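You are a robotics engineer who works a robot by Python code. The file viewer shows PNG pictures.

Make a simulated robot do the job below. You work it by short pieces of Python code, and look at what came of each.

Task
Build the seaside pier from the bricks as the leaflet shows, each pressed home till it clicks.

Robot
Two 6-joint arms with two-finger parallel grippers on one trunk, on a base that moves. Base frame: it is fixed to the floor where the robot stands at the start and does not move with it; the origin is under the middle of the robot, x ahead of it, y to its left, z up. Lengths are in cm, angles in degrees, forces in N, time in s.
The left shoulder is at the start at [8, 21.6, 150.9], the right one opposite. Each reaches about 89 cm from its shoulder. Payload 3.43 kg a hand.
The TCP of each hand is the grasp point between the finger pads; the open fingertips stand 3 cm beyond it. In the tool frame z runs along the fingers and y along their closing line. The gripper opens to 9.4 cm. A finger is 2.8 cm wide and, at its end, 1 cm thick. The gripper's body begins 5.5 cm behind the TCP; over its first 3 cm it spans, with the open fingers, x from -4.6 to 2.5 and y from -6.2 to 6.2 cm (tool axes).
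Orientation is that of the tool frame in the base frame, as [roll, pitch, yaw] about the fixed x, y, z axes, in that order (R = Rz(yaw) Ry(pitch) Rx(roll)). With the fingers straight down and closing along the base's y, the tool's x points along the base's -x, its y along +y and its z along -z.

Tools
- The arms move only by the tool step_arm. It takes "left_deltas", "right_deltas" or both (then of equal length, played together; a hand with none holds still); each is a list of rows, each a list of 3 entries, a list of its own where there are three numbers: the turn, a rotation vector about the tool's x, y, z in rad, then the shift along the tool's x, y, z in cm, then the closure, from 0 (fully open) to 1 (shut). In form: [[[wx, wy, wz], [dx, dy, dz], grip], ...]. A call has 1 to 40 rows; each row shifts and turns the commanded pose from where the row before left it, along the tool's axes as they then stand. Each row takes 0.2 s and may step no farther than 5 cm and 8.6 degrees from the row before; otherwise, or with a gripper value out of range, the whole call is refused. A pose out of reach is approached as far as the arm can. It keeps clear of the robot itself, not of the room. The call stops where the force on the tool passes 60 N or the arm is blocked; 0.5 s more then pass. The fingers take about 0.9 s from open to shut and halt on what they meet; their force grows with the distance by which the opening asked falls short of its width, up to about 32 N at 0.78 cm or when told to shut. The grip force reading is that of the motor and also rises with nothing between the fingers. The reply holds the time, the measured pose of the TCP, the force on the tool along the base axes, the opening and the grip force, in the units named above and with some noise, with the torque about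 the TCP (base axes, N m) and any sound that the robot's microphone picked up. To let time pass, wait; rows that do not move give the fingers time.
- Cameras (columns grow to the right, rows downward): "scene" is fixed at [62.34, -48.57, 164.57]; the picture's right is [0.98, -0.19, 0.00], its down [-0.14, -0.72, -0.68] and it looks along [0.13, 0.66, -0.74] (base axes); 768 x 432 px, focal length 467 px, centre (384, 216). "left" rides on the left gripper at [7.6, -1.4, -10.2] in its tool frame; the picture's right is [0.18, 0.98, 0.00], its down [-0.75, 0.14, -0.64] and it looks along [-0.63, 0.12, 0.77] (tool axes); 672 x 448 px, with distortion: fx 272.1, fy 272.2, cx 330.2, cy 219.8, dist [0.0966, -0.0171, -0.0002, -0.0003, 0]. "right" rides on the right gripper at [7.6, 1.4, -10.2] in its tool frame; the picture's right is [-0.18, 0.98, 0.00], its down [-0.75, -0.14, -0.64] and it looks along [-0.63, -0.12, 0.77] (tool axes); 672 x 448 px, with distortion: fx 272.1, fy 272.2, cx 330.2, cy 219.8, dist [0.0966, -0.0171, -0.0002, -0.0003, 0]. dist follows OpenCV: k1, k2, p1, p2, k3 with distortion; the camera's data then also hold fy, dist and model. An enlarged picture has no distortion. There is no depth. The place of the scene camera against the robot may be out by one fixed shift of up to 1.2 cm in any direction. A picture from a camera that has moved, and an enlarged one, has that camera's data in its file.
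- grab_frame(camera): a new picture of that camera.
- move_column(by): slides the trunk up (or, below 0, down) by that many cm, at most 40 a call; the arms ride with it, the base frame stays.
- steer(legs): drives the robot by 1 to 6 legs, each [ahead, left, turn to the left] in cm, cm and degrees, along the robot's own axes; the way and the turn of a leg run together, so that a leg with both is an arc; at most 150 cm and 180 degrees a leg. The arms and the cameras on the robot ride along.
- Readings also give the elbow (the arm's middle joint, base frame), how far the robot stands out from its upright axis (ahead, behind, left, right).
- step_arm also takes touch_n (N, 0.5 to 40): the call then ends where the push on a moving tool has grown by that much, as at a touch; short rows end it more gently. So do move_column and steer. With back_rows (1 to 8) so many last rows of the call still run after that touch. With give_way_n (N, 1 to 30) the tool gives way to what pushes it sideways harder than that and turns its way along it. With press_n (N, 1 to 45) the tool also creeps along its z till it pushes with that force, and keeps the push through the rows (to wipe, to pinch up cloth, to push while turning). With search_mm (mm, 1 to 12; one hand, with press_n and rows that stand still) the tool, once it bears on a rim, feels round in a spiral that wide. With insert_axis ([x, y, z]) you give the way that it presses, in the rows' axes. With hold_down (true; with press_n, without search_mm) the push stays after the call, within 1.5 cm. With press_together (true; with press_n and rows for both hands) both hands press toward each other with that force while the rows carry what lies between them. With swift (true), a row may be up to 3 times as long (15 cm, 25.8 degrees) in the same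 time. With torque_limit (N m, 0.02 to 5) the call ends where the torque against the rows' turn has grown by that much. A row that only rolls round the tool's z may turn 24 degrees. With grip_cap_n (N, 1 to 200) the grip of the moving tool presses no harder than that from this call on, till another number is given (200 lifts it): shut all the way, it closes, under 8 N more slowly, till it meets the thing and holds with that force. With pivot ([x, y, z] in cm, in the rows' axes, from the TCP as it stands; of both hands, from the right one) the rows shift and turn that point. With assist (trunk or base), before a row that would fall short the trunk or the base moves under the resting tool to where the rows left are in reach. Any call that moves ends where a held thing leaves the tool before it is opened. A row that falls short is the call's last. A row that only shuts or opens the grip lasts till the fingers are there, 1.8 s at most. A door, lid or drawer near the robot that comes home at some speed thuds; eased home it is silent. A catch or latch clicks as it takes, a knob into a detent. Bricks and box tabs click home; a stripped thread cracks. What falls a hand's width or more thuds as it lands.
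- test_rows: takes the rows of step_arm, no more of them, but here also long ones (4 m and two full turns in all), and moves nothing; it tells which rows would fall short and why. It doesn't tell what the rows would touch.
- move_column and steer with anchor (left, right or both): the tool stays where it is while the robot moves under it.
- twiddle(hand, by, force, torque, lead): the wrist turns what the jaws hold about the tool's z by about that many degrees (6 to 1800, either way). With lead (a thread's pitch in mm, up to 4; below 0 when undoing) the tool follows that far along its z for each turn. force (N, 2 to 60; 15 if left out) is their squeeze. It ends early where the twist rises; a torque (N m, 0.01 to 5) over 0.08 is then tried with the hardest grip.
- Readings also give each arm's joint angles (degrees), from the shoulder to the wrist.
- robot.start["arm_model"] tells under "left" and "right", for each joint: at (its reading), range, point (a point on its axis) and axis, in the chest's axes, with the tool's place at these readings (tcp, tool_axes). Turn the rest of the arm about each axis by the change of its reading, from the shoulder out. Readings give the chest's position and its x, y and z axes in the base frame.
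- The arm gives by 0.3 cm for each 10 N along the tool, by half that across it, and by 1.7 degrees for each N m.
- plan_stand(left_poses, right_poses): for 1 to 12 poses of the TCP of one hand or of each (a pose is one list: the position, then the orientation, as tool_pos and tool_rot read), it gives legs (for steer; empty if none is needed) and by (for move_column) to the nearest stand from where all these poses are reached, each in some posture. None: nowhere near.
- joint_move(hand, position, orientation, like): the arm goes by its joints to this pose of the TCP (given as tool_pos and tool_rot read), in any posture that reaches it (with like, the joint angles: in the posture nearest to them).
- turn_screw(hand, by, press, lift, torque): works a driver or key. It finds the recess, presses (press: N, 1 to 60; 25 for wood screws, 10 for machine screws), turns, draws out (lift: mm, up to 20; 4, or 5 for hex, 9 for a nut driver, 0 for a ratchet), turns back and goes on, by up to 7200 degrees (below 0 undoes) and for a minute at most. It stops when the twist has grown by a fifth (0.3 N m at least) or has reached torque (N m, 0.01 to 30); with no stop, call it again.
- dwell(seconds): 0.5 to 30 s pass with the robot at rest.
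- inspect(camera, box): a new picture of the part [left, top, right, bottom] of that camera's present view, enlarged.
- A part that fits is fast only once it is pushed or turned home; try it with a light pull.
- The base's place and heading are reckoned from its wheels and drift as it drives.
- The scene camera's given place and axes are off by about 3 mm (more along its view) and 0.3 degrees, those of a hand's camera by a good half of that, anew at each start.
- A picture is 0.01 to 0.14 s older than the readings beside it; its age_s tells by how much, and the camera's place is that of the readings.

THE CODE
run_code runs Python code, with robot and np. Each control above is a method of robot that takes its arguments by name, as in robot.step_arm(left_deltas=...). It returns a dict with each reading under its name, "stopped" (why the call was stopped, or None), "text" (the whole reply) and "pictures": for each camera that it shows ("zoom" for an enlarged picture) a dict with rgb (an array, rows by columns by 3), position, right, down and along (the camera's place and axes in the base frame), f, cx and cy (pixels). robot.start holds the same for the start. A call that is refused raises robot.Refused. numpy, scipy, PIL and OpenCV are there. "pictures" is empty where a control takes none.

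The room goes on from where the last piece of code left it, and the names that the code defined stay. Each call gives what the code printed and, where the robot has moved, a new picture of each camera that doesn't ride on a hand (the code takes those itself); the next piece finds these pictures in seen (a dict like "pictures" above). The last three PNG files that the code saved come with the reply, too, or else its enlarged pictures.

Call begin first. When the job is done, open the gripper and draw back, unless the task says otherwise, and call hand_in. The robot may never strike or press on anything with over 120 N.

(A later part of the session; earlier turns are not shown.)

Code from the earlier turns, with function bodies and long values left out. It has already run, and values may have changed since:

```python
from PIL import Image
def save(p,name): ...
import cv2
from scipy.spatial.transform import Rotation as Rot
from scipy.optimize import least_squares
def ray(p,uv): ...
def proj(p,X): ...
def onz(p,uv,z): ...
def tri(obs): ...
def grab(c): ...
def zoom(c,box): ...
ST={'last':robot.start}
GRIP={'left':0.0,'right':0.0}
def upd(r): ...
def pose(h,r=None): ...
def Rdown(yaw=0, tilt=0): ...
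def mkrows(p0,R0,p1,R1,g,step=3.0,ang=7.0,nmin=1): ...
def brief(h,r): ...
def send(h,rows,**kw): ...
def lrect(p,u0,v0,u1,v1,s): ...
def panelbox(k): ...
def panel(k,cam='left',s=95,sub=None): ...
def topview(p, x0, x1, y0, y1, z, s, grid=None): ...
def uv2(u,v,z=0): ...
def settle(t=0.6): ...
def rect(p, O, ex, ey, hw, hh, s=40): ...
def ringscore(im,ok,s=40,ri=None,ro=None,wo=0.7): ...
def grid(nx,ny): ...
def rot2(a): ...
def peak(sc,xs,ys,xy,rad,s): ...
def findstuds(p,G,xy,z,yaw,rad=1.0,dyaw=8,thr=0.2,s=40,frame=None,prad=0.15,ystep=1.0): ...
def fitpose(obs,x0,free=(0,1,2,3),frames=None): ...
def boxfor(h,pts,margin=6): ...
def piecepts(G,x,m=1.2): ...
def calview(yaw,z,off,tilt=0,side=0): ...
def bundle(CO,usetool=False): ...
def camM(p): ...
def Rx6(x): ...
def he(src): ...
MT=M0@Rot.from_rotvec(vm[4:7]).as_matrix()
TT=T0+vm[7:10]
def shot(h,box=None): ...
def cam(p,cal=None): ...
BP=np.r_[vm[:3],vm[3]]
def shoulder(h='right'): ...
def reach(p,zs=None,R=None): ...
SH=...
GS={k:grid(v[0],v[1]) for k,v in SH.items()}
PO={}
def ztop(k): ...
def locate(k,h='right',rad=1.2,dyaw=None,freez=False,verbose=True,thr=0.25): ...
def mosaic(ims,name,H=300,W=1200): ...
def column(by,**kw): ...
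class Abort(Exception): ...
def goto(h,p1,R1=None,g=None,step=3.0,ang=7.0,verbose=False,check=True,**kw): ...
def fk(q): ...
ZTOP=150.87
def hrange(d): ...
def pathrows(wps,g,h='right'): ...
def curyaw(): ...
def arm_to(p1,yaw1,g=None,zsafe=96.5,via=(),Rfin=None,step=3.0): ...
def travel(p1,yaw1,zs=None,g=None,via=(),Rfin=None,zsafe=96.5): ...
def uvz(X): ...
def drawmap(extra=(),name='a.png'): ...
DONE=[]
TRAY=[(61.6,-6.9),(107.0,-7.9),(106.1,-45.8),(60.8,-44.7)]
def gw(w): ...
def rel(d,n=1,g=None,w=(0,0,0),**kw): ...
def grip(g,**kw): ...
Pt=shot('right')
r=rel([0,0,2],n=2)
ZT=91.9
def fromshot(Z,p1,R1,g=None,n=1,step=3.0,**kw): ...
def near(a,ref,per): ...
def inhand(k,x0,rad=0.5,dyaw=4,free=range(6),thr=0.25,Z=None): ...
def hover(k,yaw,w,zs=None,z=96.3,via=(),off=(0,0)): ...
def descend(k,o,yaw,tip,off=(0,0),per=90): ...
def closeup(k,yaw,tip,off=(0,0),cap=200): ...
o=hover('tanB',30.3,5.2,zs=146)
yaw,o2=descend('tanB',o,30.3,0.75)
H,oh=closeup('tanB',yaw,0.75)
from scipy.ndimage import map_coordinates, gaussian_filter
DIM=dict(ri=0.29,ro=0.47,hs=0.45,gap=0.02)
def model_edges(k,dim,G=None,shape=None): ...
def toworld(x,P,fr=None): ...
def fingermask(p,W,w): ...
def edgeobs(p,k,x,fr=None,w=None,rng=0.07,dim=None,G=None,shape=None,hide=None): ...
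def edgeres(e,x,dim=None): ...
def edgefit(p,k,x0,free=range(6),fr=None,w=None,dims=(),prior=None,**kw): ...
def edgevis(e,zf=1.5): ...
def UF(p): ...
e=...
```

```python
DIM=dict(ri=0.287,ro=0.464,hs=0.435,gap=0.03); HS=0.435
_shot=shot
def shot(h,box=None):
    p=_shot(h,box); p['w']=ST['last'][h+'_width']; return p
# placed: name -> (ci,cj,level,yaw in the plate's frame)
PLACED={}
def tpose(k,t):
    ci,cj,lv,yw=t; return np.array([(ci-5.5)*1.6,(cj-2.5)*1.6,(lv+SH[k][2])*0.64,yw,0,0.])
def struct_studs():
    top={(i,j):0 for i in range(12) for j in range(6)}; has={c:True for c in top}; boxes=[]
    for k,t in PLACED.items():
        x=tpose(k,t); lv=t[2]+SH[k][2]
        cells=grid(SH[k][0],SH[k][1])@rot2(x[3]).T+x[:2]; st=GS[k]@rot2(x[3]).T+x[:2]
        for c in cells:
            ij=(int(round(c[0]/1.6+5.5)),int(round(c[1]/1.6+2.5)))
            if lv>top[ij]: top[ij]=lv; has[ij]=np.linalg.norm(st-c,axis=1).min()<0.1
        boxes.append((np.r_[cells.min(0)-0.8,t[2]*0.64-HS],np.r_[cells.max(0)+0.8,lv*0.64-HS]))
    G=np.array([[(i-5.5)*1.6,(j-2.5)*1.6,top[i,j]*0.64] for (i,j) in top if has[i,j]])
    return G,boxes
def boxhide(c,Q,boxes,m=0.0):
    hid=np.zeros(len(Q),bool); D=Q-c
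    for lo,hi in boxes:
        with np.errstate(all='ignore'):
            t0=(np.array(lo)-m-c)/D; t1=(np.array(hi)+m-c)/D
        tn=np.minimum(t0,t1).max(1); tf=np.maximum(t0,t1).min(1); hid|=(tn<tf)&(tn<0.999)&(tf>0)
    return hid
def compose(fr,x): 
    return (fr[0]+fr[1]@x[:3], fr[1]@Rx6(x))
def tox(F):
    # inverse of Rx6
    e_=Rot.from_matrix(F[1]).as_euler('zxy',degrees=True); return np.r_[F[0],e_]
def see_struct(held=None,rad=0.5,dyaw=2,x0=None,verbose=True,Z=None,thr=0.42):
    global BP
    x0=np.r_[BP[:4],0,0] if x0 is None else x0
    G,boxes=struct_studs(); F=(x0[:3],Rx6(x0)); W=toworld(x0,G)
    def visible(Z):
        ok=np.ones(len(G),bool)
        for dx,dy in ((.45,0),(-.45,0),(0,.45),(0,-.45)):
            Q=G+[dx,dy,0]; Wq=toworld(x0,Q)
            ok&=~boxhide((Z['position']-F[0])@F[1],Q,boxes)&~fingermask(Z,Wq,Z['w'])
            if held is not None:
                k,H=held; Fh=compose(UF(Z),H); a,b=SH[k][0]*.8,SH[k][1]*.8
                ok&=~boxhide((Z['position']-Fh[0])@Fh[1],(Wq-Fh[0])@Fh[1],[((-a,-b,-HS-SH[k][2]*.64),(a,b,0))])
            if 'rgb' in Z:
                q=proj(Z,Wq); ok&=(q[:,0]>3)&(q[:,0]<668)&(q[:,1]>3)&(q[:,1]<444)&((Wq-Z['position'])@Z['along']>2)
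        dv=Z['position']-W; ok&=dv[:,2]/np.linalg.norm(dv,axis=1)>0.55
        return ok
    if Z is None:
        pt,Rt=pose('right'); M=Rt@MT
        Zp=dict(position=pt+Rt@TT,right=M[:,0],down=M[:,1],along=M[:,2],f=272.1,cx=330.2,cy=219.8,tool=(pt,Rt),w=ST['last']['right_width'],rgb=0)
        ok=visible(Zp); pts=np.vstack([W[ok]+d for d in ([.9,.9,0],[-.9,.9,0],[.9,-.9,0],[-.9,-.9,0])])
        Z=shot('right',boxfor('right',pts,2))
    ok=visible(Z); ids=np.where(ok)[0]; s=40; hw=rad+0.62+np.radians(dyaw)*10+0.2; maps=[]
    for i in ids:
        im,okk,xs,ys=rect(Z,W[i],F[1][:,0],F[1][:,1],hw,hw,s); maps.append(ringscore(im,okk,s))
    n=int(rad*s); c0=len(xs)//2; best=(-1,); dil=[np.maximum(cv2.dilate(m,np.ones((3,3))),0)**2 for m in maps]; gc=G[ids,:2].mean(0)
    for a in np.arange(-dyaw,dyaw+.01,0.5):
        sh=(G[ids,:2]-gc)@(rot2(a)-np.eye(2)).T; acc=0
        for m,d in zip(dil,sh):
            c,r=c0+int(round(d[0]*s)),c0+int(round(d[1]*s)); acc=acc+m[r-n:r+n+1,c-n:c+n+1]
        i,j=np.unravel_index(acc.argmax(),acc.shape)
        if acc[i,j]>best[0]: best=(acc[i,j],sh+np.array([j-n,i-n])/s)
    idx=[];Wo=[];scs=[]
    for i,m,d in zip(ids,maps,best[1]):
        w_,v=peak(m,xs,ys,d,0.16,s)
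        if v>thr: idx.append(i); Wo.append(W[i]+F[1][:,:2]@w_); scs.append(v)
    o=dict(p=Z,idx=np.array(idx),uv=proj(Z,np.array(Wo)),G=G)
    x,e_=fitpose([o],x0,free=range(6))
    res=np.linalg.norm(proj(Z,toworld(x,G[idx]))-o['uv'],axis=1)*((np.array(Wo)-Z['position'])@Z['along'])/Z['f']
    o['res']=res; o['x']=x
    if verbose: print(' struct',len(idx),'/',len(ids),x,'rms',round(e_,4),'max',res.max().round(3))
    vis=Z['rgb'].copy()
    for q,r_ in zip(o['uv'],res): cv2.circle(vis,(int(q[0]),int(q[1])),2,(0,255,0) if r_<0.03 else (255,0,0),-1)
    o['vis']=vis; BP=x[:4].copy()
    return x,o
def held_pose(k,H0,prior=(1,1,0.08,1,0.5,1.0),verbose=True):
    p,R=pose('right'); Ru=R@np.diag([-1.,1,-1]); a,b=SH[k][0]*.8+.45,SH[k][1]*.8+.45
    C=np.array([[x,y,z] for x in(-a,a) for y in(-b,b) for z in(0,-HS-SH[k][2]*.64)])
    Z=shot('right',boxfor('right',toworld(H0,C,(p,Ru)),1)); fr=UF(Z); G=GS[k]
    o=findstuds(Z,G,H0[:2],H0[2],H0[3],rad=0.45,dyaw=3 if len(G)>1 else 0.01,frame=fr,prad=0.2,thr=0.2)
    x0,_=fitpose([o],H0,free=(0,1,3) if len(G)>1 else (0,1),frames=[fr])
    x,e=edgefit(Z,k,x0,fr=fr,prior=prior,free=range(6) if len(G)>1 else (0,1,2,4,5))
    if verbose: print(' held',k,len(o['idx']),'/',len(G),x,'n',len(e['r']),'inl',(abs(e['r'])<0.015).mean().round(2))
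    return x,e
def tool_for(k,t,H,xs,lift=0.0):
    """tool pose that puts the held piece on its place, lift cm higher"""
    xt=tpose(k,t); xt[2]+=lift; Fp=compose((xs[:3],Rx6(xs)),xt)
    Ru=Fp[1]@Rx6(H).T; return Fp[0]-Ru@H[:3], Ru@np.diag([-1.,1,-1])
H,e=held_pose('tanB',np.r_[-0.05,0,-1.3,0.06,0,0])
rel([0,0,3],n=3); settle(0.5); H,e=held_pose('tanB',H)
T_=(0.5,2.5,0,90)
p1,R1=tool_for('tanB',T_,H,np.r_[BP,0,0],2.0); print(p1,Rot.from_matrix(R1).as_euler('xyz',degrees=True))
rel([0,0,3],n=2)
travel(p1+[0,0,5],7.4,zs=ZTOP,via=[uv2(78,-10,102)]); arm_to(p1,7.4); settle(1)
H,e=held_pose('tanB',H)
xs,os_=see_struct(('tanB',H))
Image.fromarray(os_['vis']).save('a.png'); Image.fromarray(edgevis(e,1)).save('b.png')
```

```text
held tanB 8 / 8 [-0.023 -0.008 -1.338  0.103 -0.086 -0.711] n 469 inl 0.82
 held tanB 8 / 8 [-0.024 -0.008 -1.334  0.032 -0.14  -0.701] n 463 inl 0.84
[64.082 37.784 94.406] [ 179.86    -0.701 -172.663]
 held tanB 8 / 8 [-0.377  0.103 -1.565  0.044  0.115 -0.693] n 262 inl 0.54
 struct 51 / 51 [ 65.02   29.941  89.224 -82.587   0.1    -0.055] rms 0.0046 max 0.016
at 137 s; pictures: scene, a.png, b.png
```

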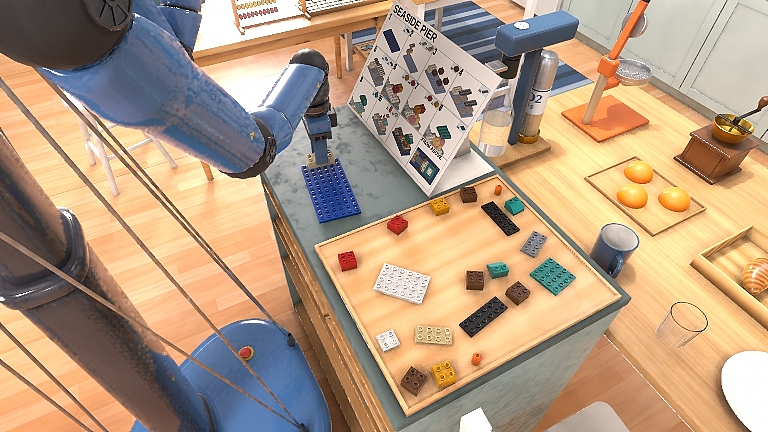

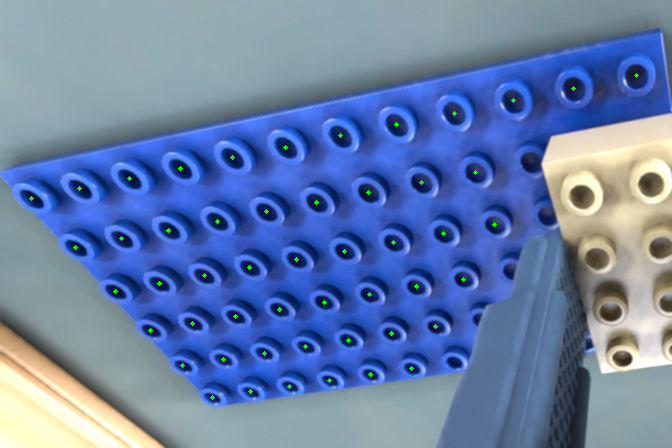

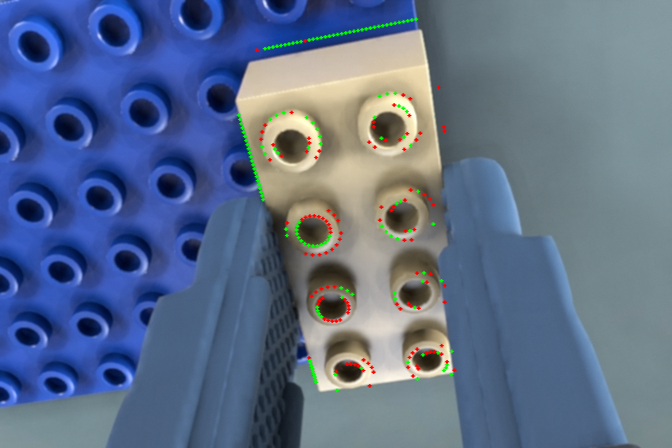

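```python
H0=np.array([-0.024,-0.008,-1.334,0.032,-0.14,-0.701])
Z=e['p']; fr=UF(Z)
o=findstuds(Z,GS['tanB'],H0[:2],H0[2],H0[3],rad=0.45,dyaw=3,frame=fr,prad=0.2,thr=0.2); print(o['sc'],o['xy'],o['yaw'])
x0,_=fitpose([o],H0,free=(0,1,3),frames=[fr]); print(x0,_)
x,e2=edgefit(Z,'tanB',x0,fr=fr,prior=(1,1,0.08,1,0.5,1.0)); print(x)
Image.fromarray(o['vis']).save('a.png'); Image.fromarray(edgevis(e2,1)).save('b.png')
```

```text
[0.696 0.687 0.625 0.575 0.414 0.44  0.541 0.583] [-0.474  0.092] 0.03200000000000003
[-0.518  0.084 -1.334  0.225 -0.14  -0.701] 0.06718058815659028
[-0.377  0.103 -1.565  0.044  0.115 -0.693]
at 137 s; pictures: a.png, b.png
```

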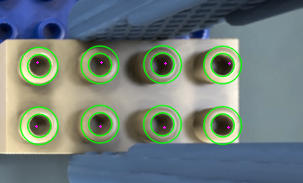

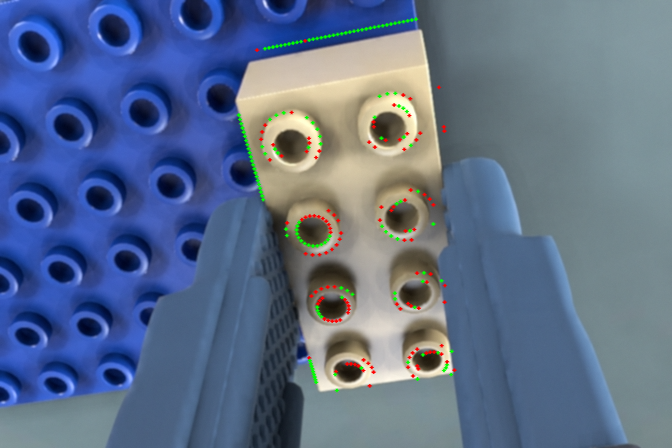

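```python
x0,_=fitpose([o],H0,free=(0,1,2,3),frames=[fr]); print(x0,_)
x,e2=edgefit(Z,'tanB',x0,fr=fr,prior=(1,1,1,1,2,2)); print(x,(abs(e2['r'])<0.015).mean())
print(brief('right',ST['last']))
print({k:v for k,v in Z.items() if k not in('rgb','lg')})
print({k:v for k,v in oh['p'].items() if k not in('rgb','lg')})
r=settle(1); print(r['text'])
H,e=held_pose('tanB',x,prior=(1,1,1,1,2,2))
Image.fromarray(edgevis(e,1)).save('b.png'); save(shot('right'),'a.png')
```

```text
[-0.154  0.016 -1.961 -0.11  -0.14  -0.701] 0.01662159964629047
[-0.06  -0.009 -2.102 -0.076 -0.019 -0.964] 0.8442982456140351
right t=136.7 pos=[63.95 37.87 94.48] rot=[ 180.     0.1 -172.6] F=[-0.5 -0.1  0. ] T=[ 0.    0.   -0.01] w=3.02 gf=31.7 stop=None
{'position': array([ 56.24 ,  38.246, 104.623]), 'right': array([ 0.056,  0.998, -0.002]), 'down': array([ 0.766, -0.042,  0.641]), 'along': array([ 0.64 , -0.037, -0.767]), 'f': 790.4, 'cx': 359.4, 'cy': 372.0, 'age_s': 0.04, 'hand': 'right', 'tool': (array([63.982, 37.916, 94.446]), array([[-0.992, -0.129,  0.002],
       [-0.129,  0.992,  0.001],
       [-0.002,  0.   , -1.   ]])), 'w': 3.02}
{'position': array([ 84.048,   4.888, 102.884]), 'right': array([-0.345,  0.939,  0.003]), 'down': array([0.725, 0.264, 0.635]), 'along': array([ 0.596,  0.221, -0.772]), 'f': 813.8, 'cx': 360.0, 'cy': 351.8, 'age_s': 0.035, 'hand': 'right', 'tool': (array([91.195,  7.672, 92.648]), array([[-0.859, -0.511, -0.008],
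       [-0.511,  0.859,  0.003],
       [ 0.005,  0.006, -1.   ]]))}
time: 137.7
left_tool_pos: [59.99, 74.22, 131.72]
left_tool_rot: [-179.8, 64.9, -139.9]
left_wrist_force: [-0.4, 0.0, -0.2]
left_mean force: [-0.17, 0.26, 0.03]
left_torque: [0.03, -0.01, 0.0]
left_width: 9.39
left_grip_force: 0.2
left_joint angles: [46.0, 15.3, 0.0, 130.1, 21.8, -83.2, -13.4]
left_elbow: [36.7, 43.14, 116.59]
right_tool_pos: [63.96, 37.88, 94.47]
right_tool_rot: [180.0, 0.1, -172.6]
right_wrist_force: [-0.2, 0.0, -0.5]
right_mean force: [0.02, -0.05, -0.2]
right_torque: [0.0, -0.02, 0.01]
right_width: 3.02
right_grip_force: 31.7
right_joint angles: [-49.2, 27.1, 0.0, 60.5, -0.1, -87.6, 59.6]
right_elbow: [51.75, 8.55, 120.03]
trunk travel left (down, up): [-83.7, 0.3]
robot x, y, heading: [29.54, 8.46, 17.7]
stands out: [54.2, 36.2, 59.7, 34.9]
chest position: [29.77, 8.55, 150.53]
chest axes: [[0.9519, 0.3065, -0.0002], [-0.3065, 0.9519, -0.0001], [0.0002, 0.0002, 1.0]]
 held tanB 8 / 8 [-0.057 -0.009 -2.102 -0.076 -0.121 -0.952] n 456 inl 0.85
at 138 s; pictures: scene, b.png, a.png
```

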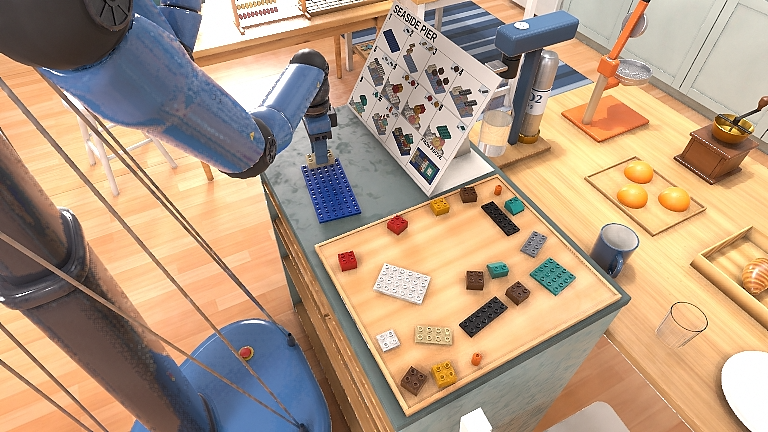

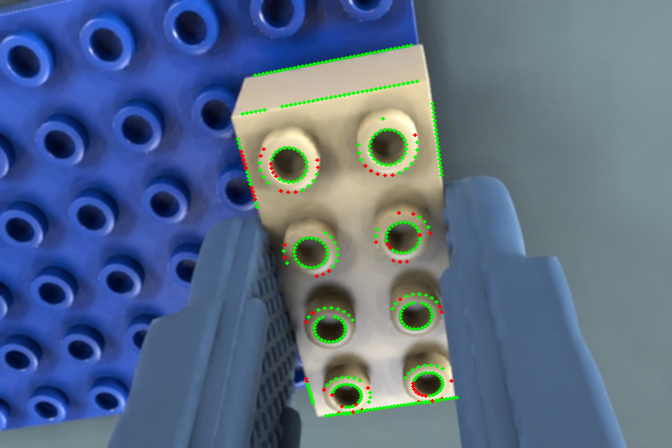

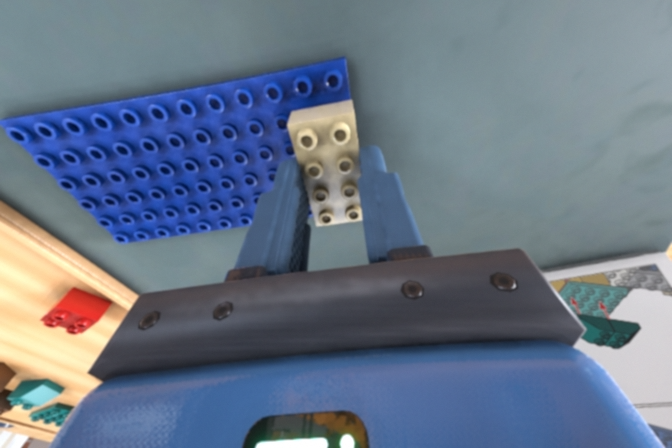

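```python
def place_err(k,t,H,xs,Z):
    """held piece relative to its place, in the plate's frame"""
    Fh=compose(UF(Z),H); Ft=compose((xs[:3],Rx6(xs)),tpose(k,t)); Rs=Rx6(xs)
    hb=np.array([0,0,-HS-SH[k][2]*.64])
    d=Rs.T@(Fh[0]+Fh[1]@hb-Ft[0]-Ft[1]@hb); w=np.degrees(Rot.from_matrix(Rs.T@Fh[1]@Ft[1].T@Rs).as_rotvec())
    return d,w
def align(k,t,H,lift,tol=0.03,atol=0.3,n=4,rad=0.35):
    for i in range(n+1):
        xs,os_=see_struct((k,H),rad=rad,dyaw=1.5,verbose=(i==0)); Z=os_['p']
        d,w=place_err(k,t,H,xs,Z); print('  err',d,w)
        if (np.abs(d[:2]).max()<tol and abs(d[2]-lift)<0.12 and np.abs(w).max()<atol) or i==n: break
        p1,R1=tool_for(k,t,H,xs,lift)
        r=fromshot(Z,p1,R1,n=3,step=0.4,touch_n=4)
        if r['stopped']: raise Abort(r['text'])
        settle(0.8)
    return xs,os_,d,w
xs,os_,d,w=align('tanB',T_,H,0.75)
H,e=held_pose('tanB',H)
Image.fromarray(edgevis(e,1)).save('b.png')
```

```text
struct 51 / 51 [ 65.023  29.947  89.22  -82.595   0.087  -0.062] rms 0.0047 max 0.017
  err [-0.035 -0.004  1.188] [ 0.977 -0.171 -0.081]
  err [-0.149  0.017  0.79 ] [-0.033  0.065 -0.081]
  err [ 0.068 -0.021  0.767] [-0.037  0.083 -0.08 ]
  err [ 0.05  -0.005  0.734] [-0.018  0.099 -0.077]
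  err [0.06  0.008 0.76 ] [-0.172 -0.24   0.279]
 held tanB 8 / 8 [-0.057 -0.009 -2.101 -0.093 -0.17  -0.931] n 450 inl 0.84
at 145 s; pictures: scene, b.png
```

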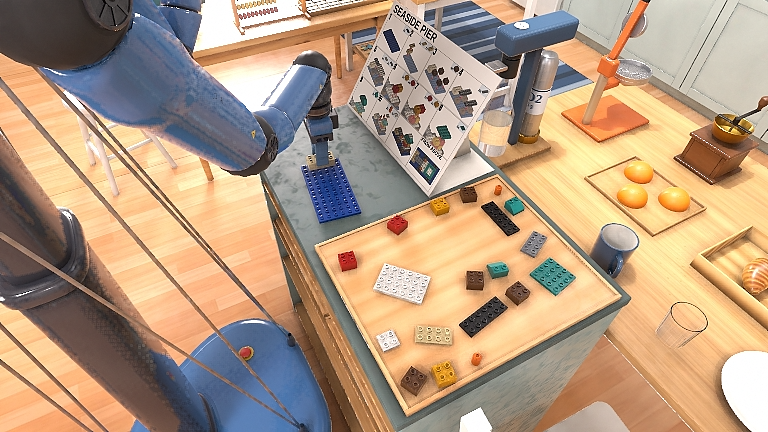

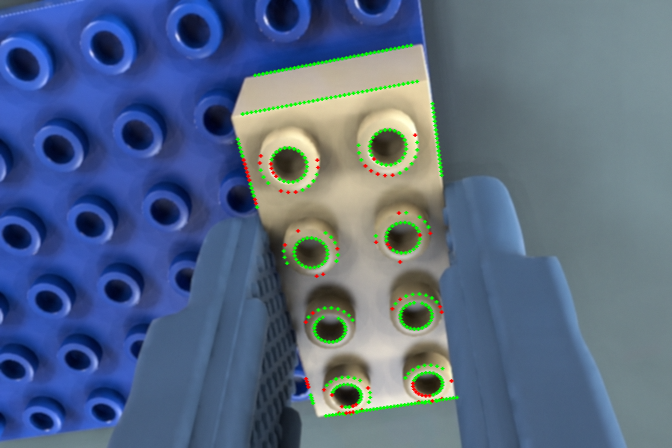

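```python
def sounds(r): return [l for l in r['text'].split('\n') if any(s in l.lower() for s in ('sound','click','thud','stop','heard','crack','search','felt','press'))]
r=rel([0,0,-0.9],n=18,touch_n=3); print(brief('right',r),sounds(r))
r=settle(0.5); print(r['right_mean force'])
H,e=held_pose('tanB',H); xs,os_=see_struct(('tanB',H)); print(place_err('tanB',T_,H,xs,os_['p']))
Image.fromarray(edgevis(e,1)).save('b.png')
```

```text
right t=147.2 pos=[64.14 37.77 93.62] rot=[-180.    -1.1 -172.2] F=[ 0.3 -0.8  0.2] T=[0.   0.   0.01] w=3.02 gf=31.8 stop=stopped in row 11 (right hand): the force on the tool changed by as much as was asked; the commanded pose now lies on the row's line, as far along as the tool got ["stopped in row 11 (right hand): the force on the tool changed by as much as was asked; the commanded pose now lies on the row's line, as far along as the tool got"]
[0.06, 0.36, 1.08]
 held tanB 8 / 8 [-0.055 -0.009 -2.103 -0.067 -0.143 -0.944] n 450 inl 0.84
 struct 50 / 50 [ 65.098  29.931  89.166 -82.27    0.061  -0.05 ] rms 0.0046 max 0.016
(array([0.018, 0.023, 0.35 ]), array([-0.122, -0.242, -0.053]))
at 148 s; pictures: scene, b.png
```

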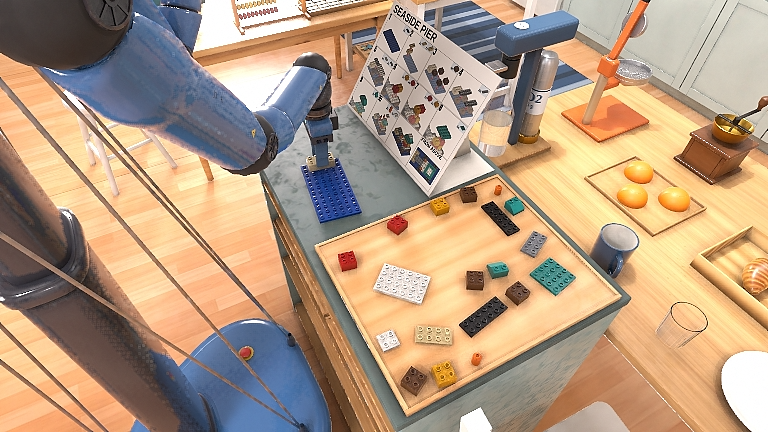

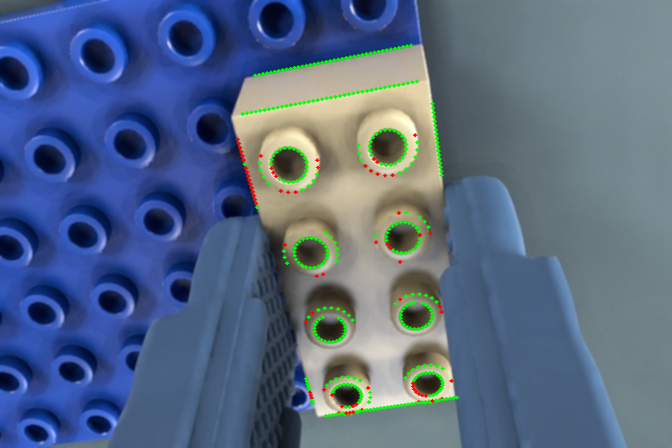

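```python
r=rel([0,0,-1.2],n=20,touch_n=20); print(r['text'])
r=settle(0.5); print(r['right_mean force'],sounds(r))
H,e=held_pose('tanB',H,prior=(1,1,1,1,2,2)); xs,os_=see_struct(('tanB',H)); print(place_err('tanB',T_,H,xs,os_['p']))
Image.fromarray(edgevis(e,1)).save('b.png')
```

```text
time: 152.3
left_tool_pos: [59.98, 74.22, 131.77]
left_tool_rot: [-179.9, 64.9, -140.0]
left_wrist_force: [-0.2, 0.5, -1.3]
left_torque: [-0.04, 0.03, 0.01]
left_width: 9.39
left_grip_force: 0.1
left_joint angles: [46.0, 15.4, 0.0, 130.1, 21.8, -83.2, -13.3]
left_elbow: [36.7, 43.14, 116.59]
right_tool_pos: [64.09, 37.79, 93.2]
right_tool_rot: [-179.8, -1.1, -172.2]
right_wrist_force: [0.7, 1.2, 2.8]
right_torque: [-0.07, -0.05, 0.01]
right_width: 3.02
right_grip_force: 32.0
right_joint angles: [-48.7, 28.4, 0.0, 56.2, 0.8, -85.3, 58.7]
right_elbow: [52.14, 9.21, 120.27]
right joints allow a turn about the tool's z of: [110.0, -230.0]
trunk travel left (down, up): [-83.7, 0.3]
robot x, y, heading: [29.55, 8.48, 17.8]
stands out: [54.1, 36.2, 59.7, 34.9]
chest position: [29.76, 8.54, 150.52]
chest axes: [[0.9518, 0.3067, 0.0], [-0.3067, 0.9518, 0.0], [0.0, 0.0, 1.0]]
heard: click
stopped in row 20 (right hand): the force on the tool changed by as much as was asked; the commanded pose now lies on the row's line, as far along as the tool got
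[0.22, -0.48, 3.14] []
 held tanB 8 / 8 [-0.052 -0.012 -2.109 -0.125 -0.265 -1.149] n 444 inl 0.84
 struct 49 / 49 [ 65.039  29.924  89.127 -82.229  -0.005  -0.021] rms 0.0048 max 0.015
(array([0.025, 0.032, 0.01 ]), array([ 0.103, -0.42 , -0.114]))
at 153 s; pictures: scene, b.png
```

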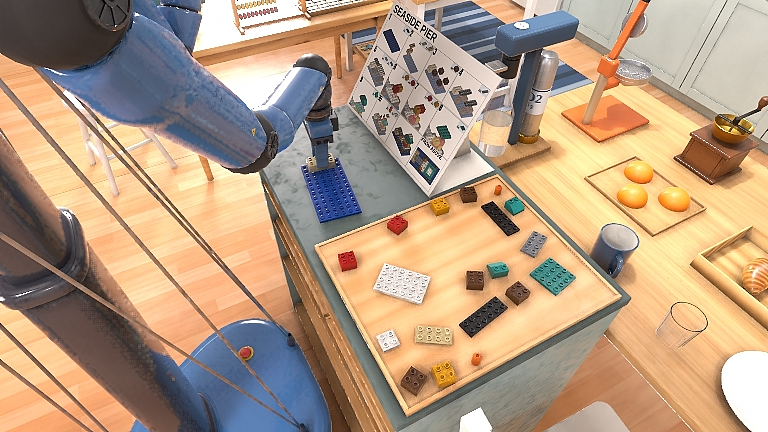

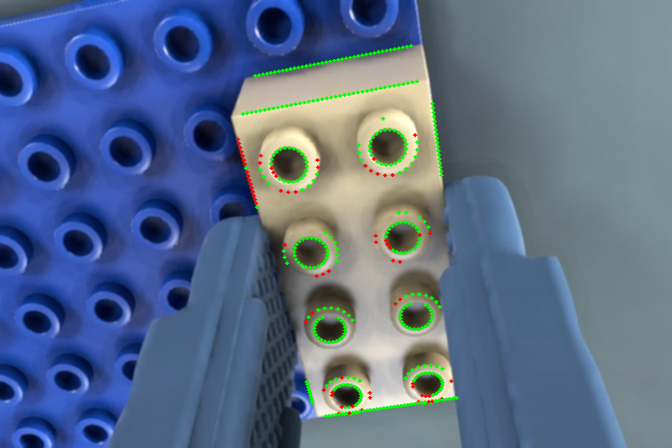

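```python
def release(k,t,w=None,up=4.0):
    w=w or ST['last']['right_width']+1.3
    r=grip(gw(w)); r=settle(0.5); r=rel([0,0,up],n=6,touch_n=None) if False else rel([0,0,up],n=6)
    PLACED[k]=t; DONE.append(k); print(brief('right',r),sounds(r))
release('tanB',T_); settle(0.6)
xs,os_=see_struct(); Image.fromarray(os_['vis']).save('a.png')
rel([0,0,3],n=2)
k='tanP'; yaw=-16.4
o=hover(k,yaw,5.0,z=95.5)
yaw,o2=descend(k,o,yaw,0.12)
Hh,oh=closeup(k,yaw,0.12)
H,e=held_pose(k,np.r_[Hh[:2],ztop(k)-ZT-0.12,0,0,0],prior=(1,1,0.2,1,0.5,1))
r=rel([0,0,1.5],n=4); settle(0.5); H,e=held_pose(k,H,prior=(1,1,0.2,1,0.5,1))
Image.fromarray(edgevis(e,1)).save('b.png')
```

```text
right t=155.7 pos=[64.03 37.88 97.2 ] rot=[-179.9   -1.  -172.2] F=[ 0.4  0.1 -0.4] T=[0.01 0.   0.01] w=4.32 gf=0.1 stop=None []
 struct 62 / 62 [ 65.067  29.98   89.185 -82.225   0.139  -0.115] rms 0.0081 max 0.039
tanP 8 / 8 [ 78.509 -11.688  90.04  -16.179] 0.0078 sc 0.74
tanP 8 / 8 [ 78.369 -11.673  90.04  -16.311] 0.0134 sc 0.73
right t=166.1 pos=[ 78.39 -11.79  92.03] rot=[-179.8    0.4  163.9] F=[-0.1  0.  -0.9] T=[0.   0.   0.01] w=5.02 gf=0.0 stop=None
right t=168.0 pos=[ 78.32 -11.82  92.16] rot=[-179.8    0.3  163.9] F=[ 0.  -0.4  0.6] T=[0.01 0.02 0.  ] w=3.05 gf=31.8 stop=None
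 in hand tanP 8 / 8 [-0.097  0.003 -1.89   0.024  0.     0.   ] 0.011 sc 0.71
 held tanP 8 / 8 [-0.031 -0.013 -1.962 -0.054 -0.026  0.041] n 511 inl 0.8
 held tanP 8 / 8 [-0.021 -0.014 -1.976  0.043  0.171  0.189] n 489 inl 0.79
at 170 s; pictures: scene, a.png, b.png
```

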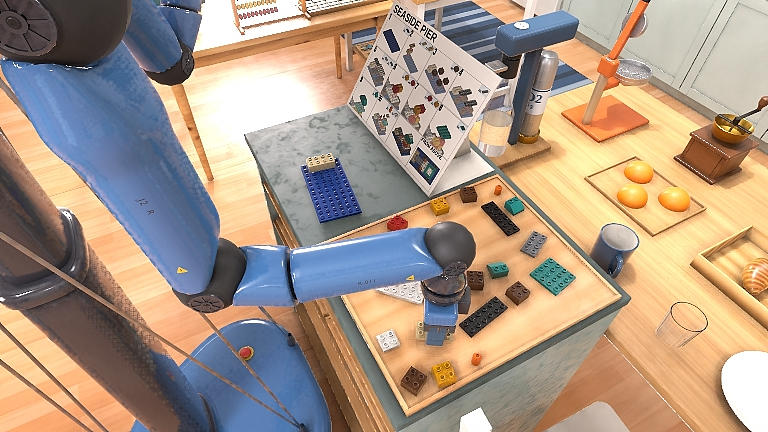

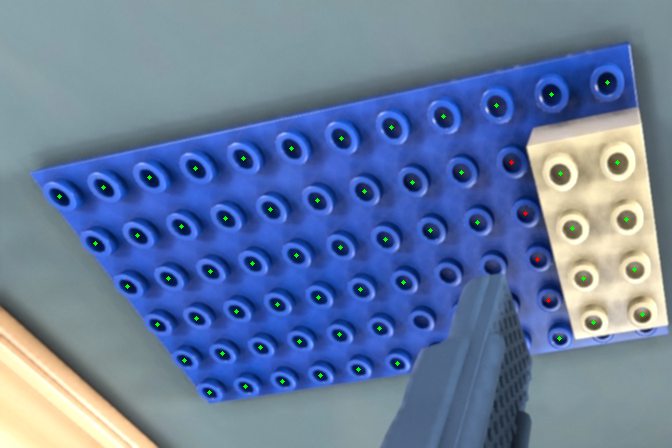

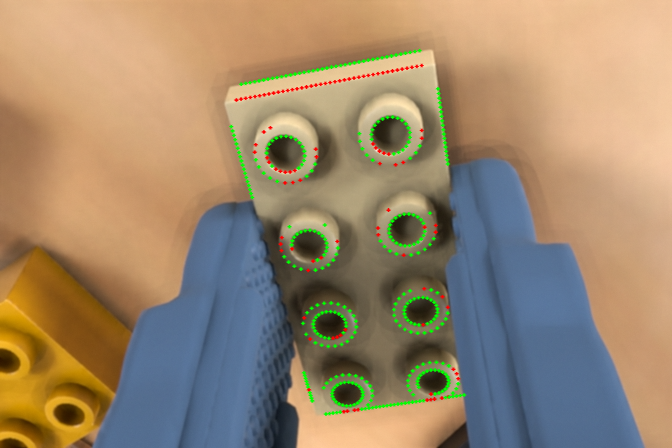

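```python
PR=(1,1,0.3,1,0.5,1)
def held_pose(k,H0,prior=PR,verbose=True):
    p,R=pose('right'); Ru=R@np.diag([-1.,1,-1]); a,b=SH[k][0]*.8+.45,SH[k][1]*.8+.45
    C=np.array([[x,y,z] for x in(-a,a) for y in(-b,b) for z in(0,-HS-SH[k][2]*.64-0.3)])
    Z=shot('right',boxfor('right',toworld(H0,C,(p,Ru)),1)); fr=UF(Z); G=GS[k]
    # first: is it where it was?
    x,e=edgefit(Z,k,H0,fr=fr,prior=prior,free=range(6) if len(G)>1 else (0,1,2,4,5)); inl=(abs(e['r'])<0.015).mean()
    if inl<0.65 or np.abs(x[:3]-H0[:3]).max()>0.08:
        best=(inl*len(e['r']),x,e)
        for dz in (0,-0.3,0.3,-0.6,0.6):
            H1=H0+np.array([0,0,dz,0,0,0])
            o=findstuds(Z,G,H1[:2],H1[2],H1[3],rad=0.45,dyaw=3 if len(G)>1 else 0.01,frame=fr,prad=0.2,thr=0.2)
            if len(o['idx'])<min(2,len(G)): continue
            x0,_=fitpose([o],H1,free=(0,1,3) if len(G)>1 else (0,1),frames=[fr])
            x,e=edgefit(Z,k,x0,fr=fr,prior=prior,free=range(6) if len(G)>1 else (0,1,2,4,5)); n=(abs(e['r'])<0.015).sum()
            if n>best[0]*1.03: best=(n,x,e)
        _,x,e=best
    if verbose: print(' held',k,x,'n',len(e['r']),'inl',(abs(e['r'])<0.015).mean().round(2))
    return x,e
rel([0,0,2.5],n=3); settle(0.5); H,e=held_pose(k,H)
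arm_to(uv2(72,-20,96.5),0,step=1.5); settle(0.5); H,e=held_pose(k,H)
T_=(0.5,2.5,3,90)
p1,R1=tool_for(k,T_,H,np.r_[BP,0,0],2.0); print(p1)
arm_to(uv2(72,0,97.2),7.7,step=1.5); settle(0.5); H,e=held_pose(k,H)
arm_to(p1+[0,0,1.5],7.7,step=1.5); settle(0.8); H,e=held_pose(k,H)
xs,os_,d,w=align(k,T_,H,0.8,n=2)
Image.fromarray(os_['vis']).save('a.png'); Image.fromarray(edgevis(e,1)).save('b.png')
```

```text
held tanP [ 0.003 -0.021 -2.017  0.058  0.331 -0.151] n 497 inl 0.74
 held tanP [ 0.015 -0.025 -2.039  0.108  0.342 -0.22 ] n 485 inl 0.74
[63.972 37.942 95.785]
 held tanP [-0.032 -0.012 -1.946 -0.08   0.113  0.133] n 448 inl 0.88
 held tanP [-0.035 -0.013 -1.948 -0.053  0.159  0.047] n 442 inl 0.83
 struct 52 / 52 [ 65.067  29.936  89.17  -82.211   0.131  -0.038] rms 0.0055 max 0.032
  err [-0.152  0.006  3.583] [ 0.04  -0.047 -0.195]
  err [-0.007 -0.068  0.776] [ 0.052 -0.003 -0.173]
  err [ 0.007 -0.071  0.806] [-0.274  0.11   0.245]
at 186 s; pictures: scene, a.png, b.png
```

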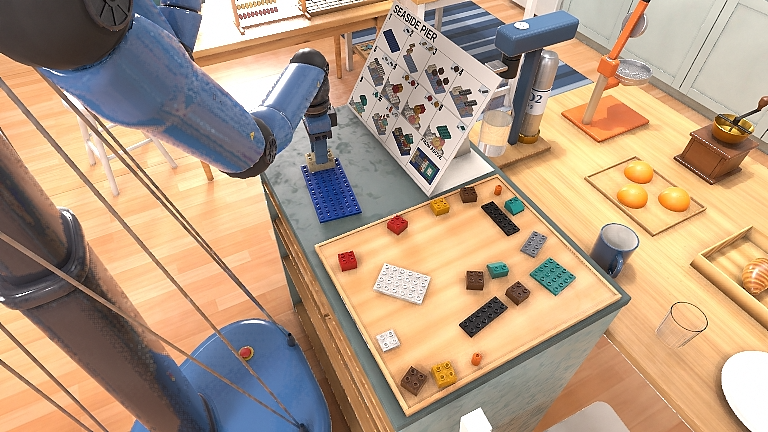

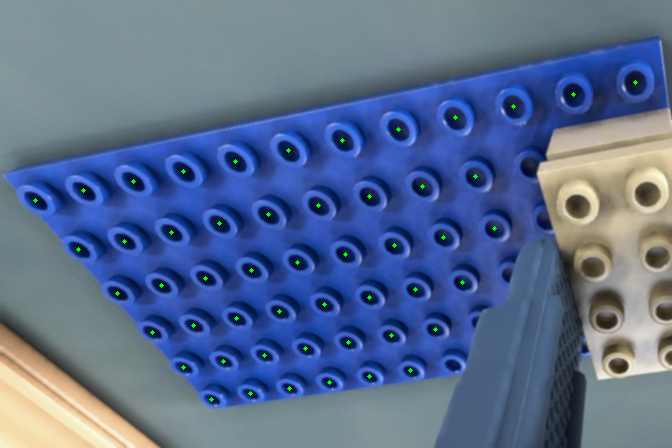

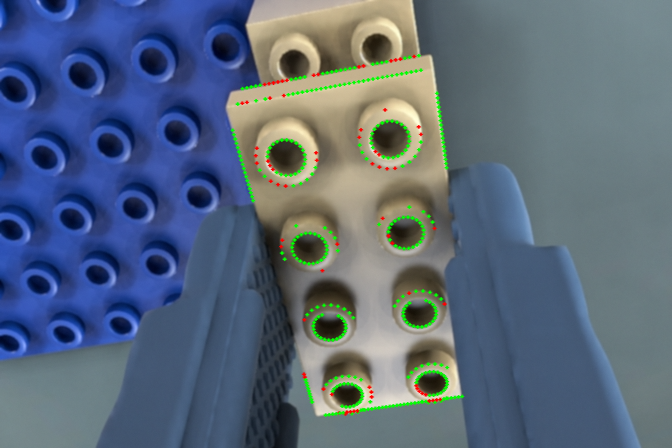

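```python
def look(k,t,H,**kw):
    H,e=held_pose(k,H,**kw); xs,os_=see_struct((k,H),verbose=False,rad=0.4,dyaw=2); d,w=place_err(k,t,H,xs,os_['p'])
    print('  look',d,w,'plate',xs[:4],len(os_['idx'])); return H,e,os_,d,w
def seat(k,t,H,d,force=20,tf=3):
    r=rel([0,0,-(d[2]+0.1)],n=int((d[2]+0.1)/0.05),touch_n=tf); print(brief('right',r)[:150],sounds(r)[:1])
    clicks=r['text'].count('click'); r=settle(0.5); print('  F',r['right_mean force'])
    H,e,os_,d,w=look(k,t,H)
    if np.abs(d[:2]).max()>0.085 or abs(w[2])>1.2 or d[2]>0.46:
        Image.fromarray(edgevis(e,1)).save('b.png'); raise Abort('not entered')
    return press(k,t,H,force,clicks)
def press(k,t,H,force=20,clicks=0):
    L=0.5+force*0.045
    r=rel([0,0,-L],n=min(40,int(L/0.06)),touch_n=force); print(brief('right',r)[:150],[l for l in r['text'].split('\n') if 'heard' in l])
    clicks+=r['text'].count('click'); r=settle(0.5); print('  F',r['right_mean force']); clicks+=r['text'].count('click')
    H,e,os_,d,w=look(k,t,H); Image.fromarray(edgevis(e,1)).save('b.png')
    print('  clicks',clicks)
    return H,d,w,clicks
H,d,w,c=seat(k,T_,H,d)
```

```text
right t=189.1 pos=[63.95 37.85 94.13] rot=[ 180.    -0.2 -171.9] F=[-0.6  0.   0.9] T=[-0.05 -0.06  0.01] w=3.05 gf=31.7 stop=stopped in row 13 (right ["stopped in row 13 (right hand): the force on the tool changed by as much as was asked; the commanded pose now lies on the row's line, as far along as the tool got"]
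  F [0.38, -0.46, 0.91]
 held tanP [-0.029 -0.014 -1.959 -0.098  0.126 -0.029] n 442 inl 0.85
  look [0.01  0.042 0.335] [-0.168  0.039 -0.077] plate [ 65.087  29.938  89.209 -81.932] 51
right t=194.4 pos=[64.06 37.93 93.68] rot=[ 180.     0.  -171.9] F=[0.3 1.3 0.7] T=[ 0.02 -0.11 -0.02] w=3.05 gf=32.1 stop=stopped in row 22 (right ha []
  F [-0.16, -0.39, 1.48]
 held tanP [-0.043 -0.013 -1.932 -0.11   0.071  0.131] n 439 inl 0.82
  look [0.002 0.016 0.034] [-0.132  0.055 -0.077] plate [ 65.059  29.961  89.079 -82.04 ] 50
  clicks 0
at 195 s; pictures: scene, b.png
```

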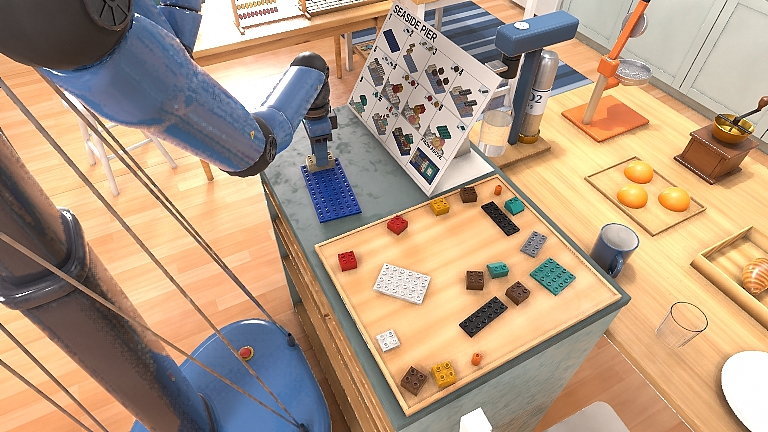

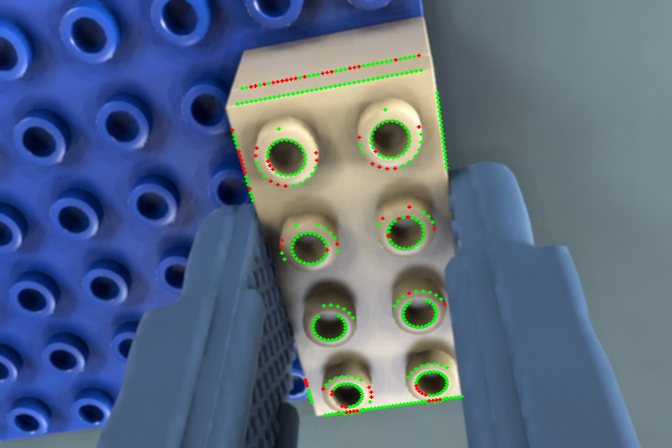

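```python
LOG=[]
_send=send
def send(h,rows,**kw):
    r=_send(h,rows,**kw)
    for l in r['text'].split('\n'):
        if l.startswith('heard'): LOG.append((r['time'],l)); print('   >>',r['time'],l)
    return r
def settle(t=0.6):
    r=upd(robot.dwell(seconds=t))
    for l in r['text'].split('\n'):
        if l.startswith('heard'): LOG.append((r['time'],l)); print('   >>',r['time'],l)
    return r
H,d,w,c=press(k,T_,H,30)
```

```text
>> 200.2 heard: click
right t=200.2 pos=[64.2  38.13 93.73] rot=[ 180.     0.1 -171.9] F=[1.6 0.9 2.5] T=[-0.02  0.    0.03] w=3.05 gf=32.0 stop=stopped in row 23 (right ha ['heard: click']
  F [-0.34, -0.19, 3.2]
 held tanP [-0.046 -0.01  -1.928 -0.092  0.003  0.082] n 442 inl 0.84
  look [0.004 0.017 0.017] [ 0.005 -0.039 -0.057] plate [ 65.131  30.2    89.18  -82.013] 51
  clicks 1
at 201 s; pictures: scene, b.png
```

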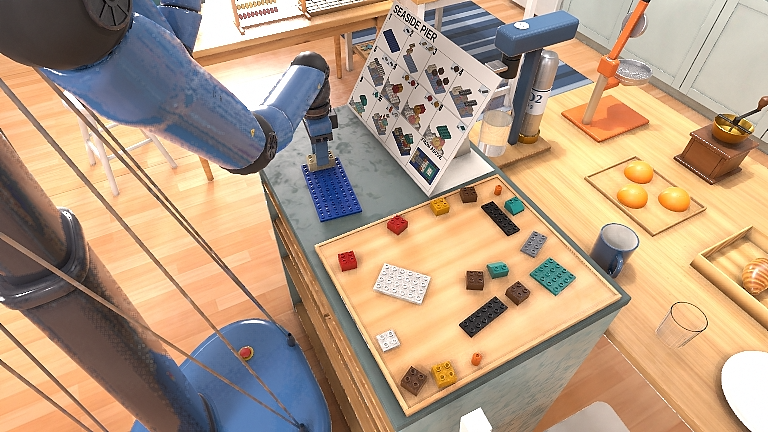

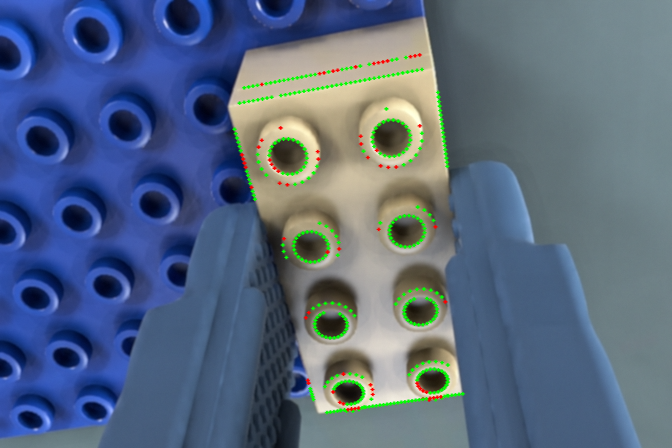

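```python
release(k,T_); settle(0.6); xs,os_=see_struct(); rel([0,0,3],n=2)
def polydist(A,B):
    def sep(A,B):
        best=-1e9
        for i in range(len(A)):
            e_=A[(i+1)%len(A)]-A[i]; n=np.array([e_[1],-e_[0]])/np.linalg.norm(e_)
            best=max(best,(B@n).min()-(A@n).max(),(A@n).min()-(B@n).max())
        return best
    return max(sep(A,B),sep(B,A))
def foot(k):
    x=PO[k]; a,b=SH[k][0]*.8,SH[k][1]*.8
    return np.array([[-a,-b],[a,-b],[a,b],[-a,b]])@rot2(x[3]).T+x[:2]
def fingers(c,yaw,w,th=1.15):
    return [np.array([[-1.4,s*w/2],[1.4,s*w/2],[1.4,s*(w/2+th)],[-1.4,s*(w/2+th)]])@rot2(yaw).T+c for s in(1,-1)]
def clearance(k,yaw,w,off=(0,0),skip=()):
    c=PO[k][:2]+rot2(yaw)@np.array(off); out=[]
    TR=np.array([uv2(u,v)[:2] for u,v in TRAY])
    for Fq in fingers(c,yaw,w):
        for k2 in PO:
            if k2!=k and k2 not in DONE and k2 not in skip: out.append((round(polydist(Fq,foot(k2)),2),k2))
        for i in range(4):
            e_=TR[(i+1)%4]-TR[i]; n=np.array([e_[1],-e_[0]])/np.linalg.norm(e_); n*=np.sign((TR.mean(0)-TR[i])@n)
            out.append((round(((Fq-TR[i])@n).min(),2),'rim'))
    return [(float(a),b) for a,b in sorted(out)[:2]]
for k in PO:
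    if k in DONE: continue
    y=PO[k][3]
    print(k,'yaw',round(y,1),clearance(k,y,SH[k][1]*1.6+1.2),'| +90',clearance(k,y+90,SH[k][0]*1.6+1.2) if SH[k][0]<6 else '')
```

```text
right t=203.6 pos=[64.22 38.09 97.58] rot=[ 180.     0.1 -171.9] F=[-0.8  0.2  0.3] T=[-0.03  0.    0.  ] w=4.39 gf=0.0 stop=None []
 struct 57 / 57 [ 65.219  30.256  89.135 -82.02    0.131  -0.033] rms 0.0047 max 0.02
whiteL yaw -31.8 [(5.16, 'whiteS'), (5.95, 'rim')] | +90 
yelB yaw 7.9 [(-0.93, 'rim'), (2.45, 'brD')] | +90 [(-0.37, 'brD'), (0.7, 'rim')]
blkB yaw 26.4 [(2.38, 'brB'), (4.87, 'orB')] | +90 
brB yaw -15.8 [(1.31, 'blkB'), (1.5, 'slB')] | +90 [(0.23, 'slB'), (1.59, 'blkB')]
orB yaw -0.0 [(-0.61, 'rim'), (1.76, 'blkB')] | +90 [(0.16, 'rim'), (1.29, 'rim')]
brC yaw 25.3 [(1.04, 'slB'), (2.15, 'blkB')] | +90 [(0.2, 'blkB'), (2.27, 'teal')]
slB yaw 91.9 [(0.09, 'brB'), (2.46, 'teal')] | +90 [(1.08, 'brC'), (2.29, 'blkB')]
whiteS yaw 13.4 [(0.68, 'rim'), (1.01, 'rim')] | +90 [(-1.15, 'rim'), (4.39, 'rim')]
brD yaw 42.9 [(-0.39, 'rim'), (0.35, 'rim')] | +90 [(-1.29, 'rim'), (0.06, 'yelB')]
redA yaw 5.4 [(1.34, 'rim'), (2.44, 'rim')] | +90 [(-0.19, 'rim'), (3.53, 'whiteL')]
redB yaw 36.4 [(-0.67, 'rim'), (4.55, 'rim')] | +90 [(0.5, 'rim'), (2.38, 'rim')]
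blkA yaw -73.5 [(-0.28, 'slA'), (4.13, 'rim')] | +90 
grey yaw 41.7 [(0.64, 'teal'), (0.69, 'blkA')] | +90 [(0.63, 'rim'), (1.67, 'teal')]
teal yaw 27.7 [(0.15, 'grey'), (4.33, 'rim')] | +90 [(2.34, 'brC'), (2.72, 'rim')]
slA yaw -69.7 [(-0.65, 'rim'), (-0.34, 'blkA')] | +90 [(1.17, 'rim'), (1.31, 'orA')]
orA yaw -0.0 [(0.8, 'blkA'), (0.94, 'rim')] | +90 [(0.16, 'rim'), (1.21, 'blkA')]
brA yaw -3.0 [(-1.02, 'rim'), (0.57, 'blkA')] | +90 [(0.16, 'rim'), (1.47, 'blkA')]
yelA yaw 11.7 [(-0.81, 'rim'), (4.44, 'brA')] | +90 [(0.96, 'rim'), (1.45, 'rim')]
at 205 s; pictures: scene, 349_zoom.png
```

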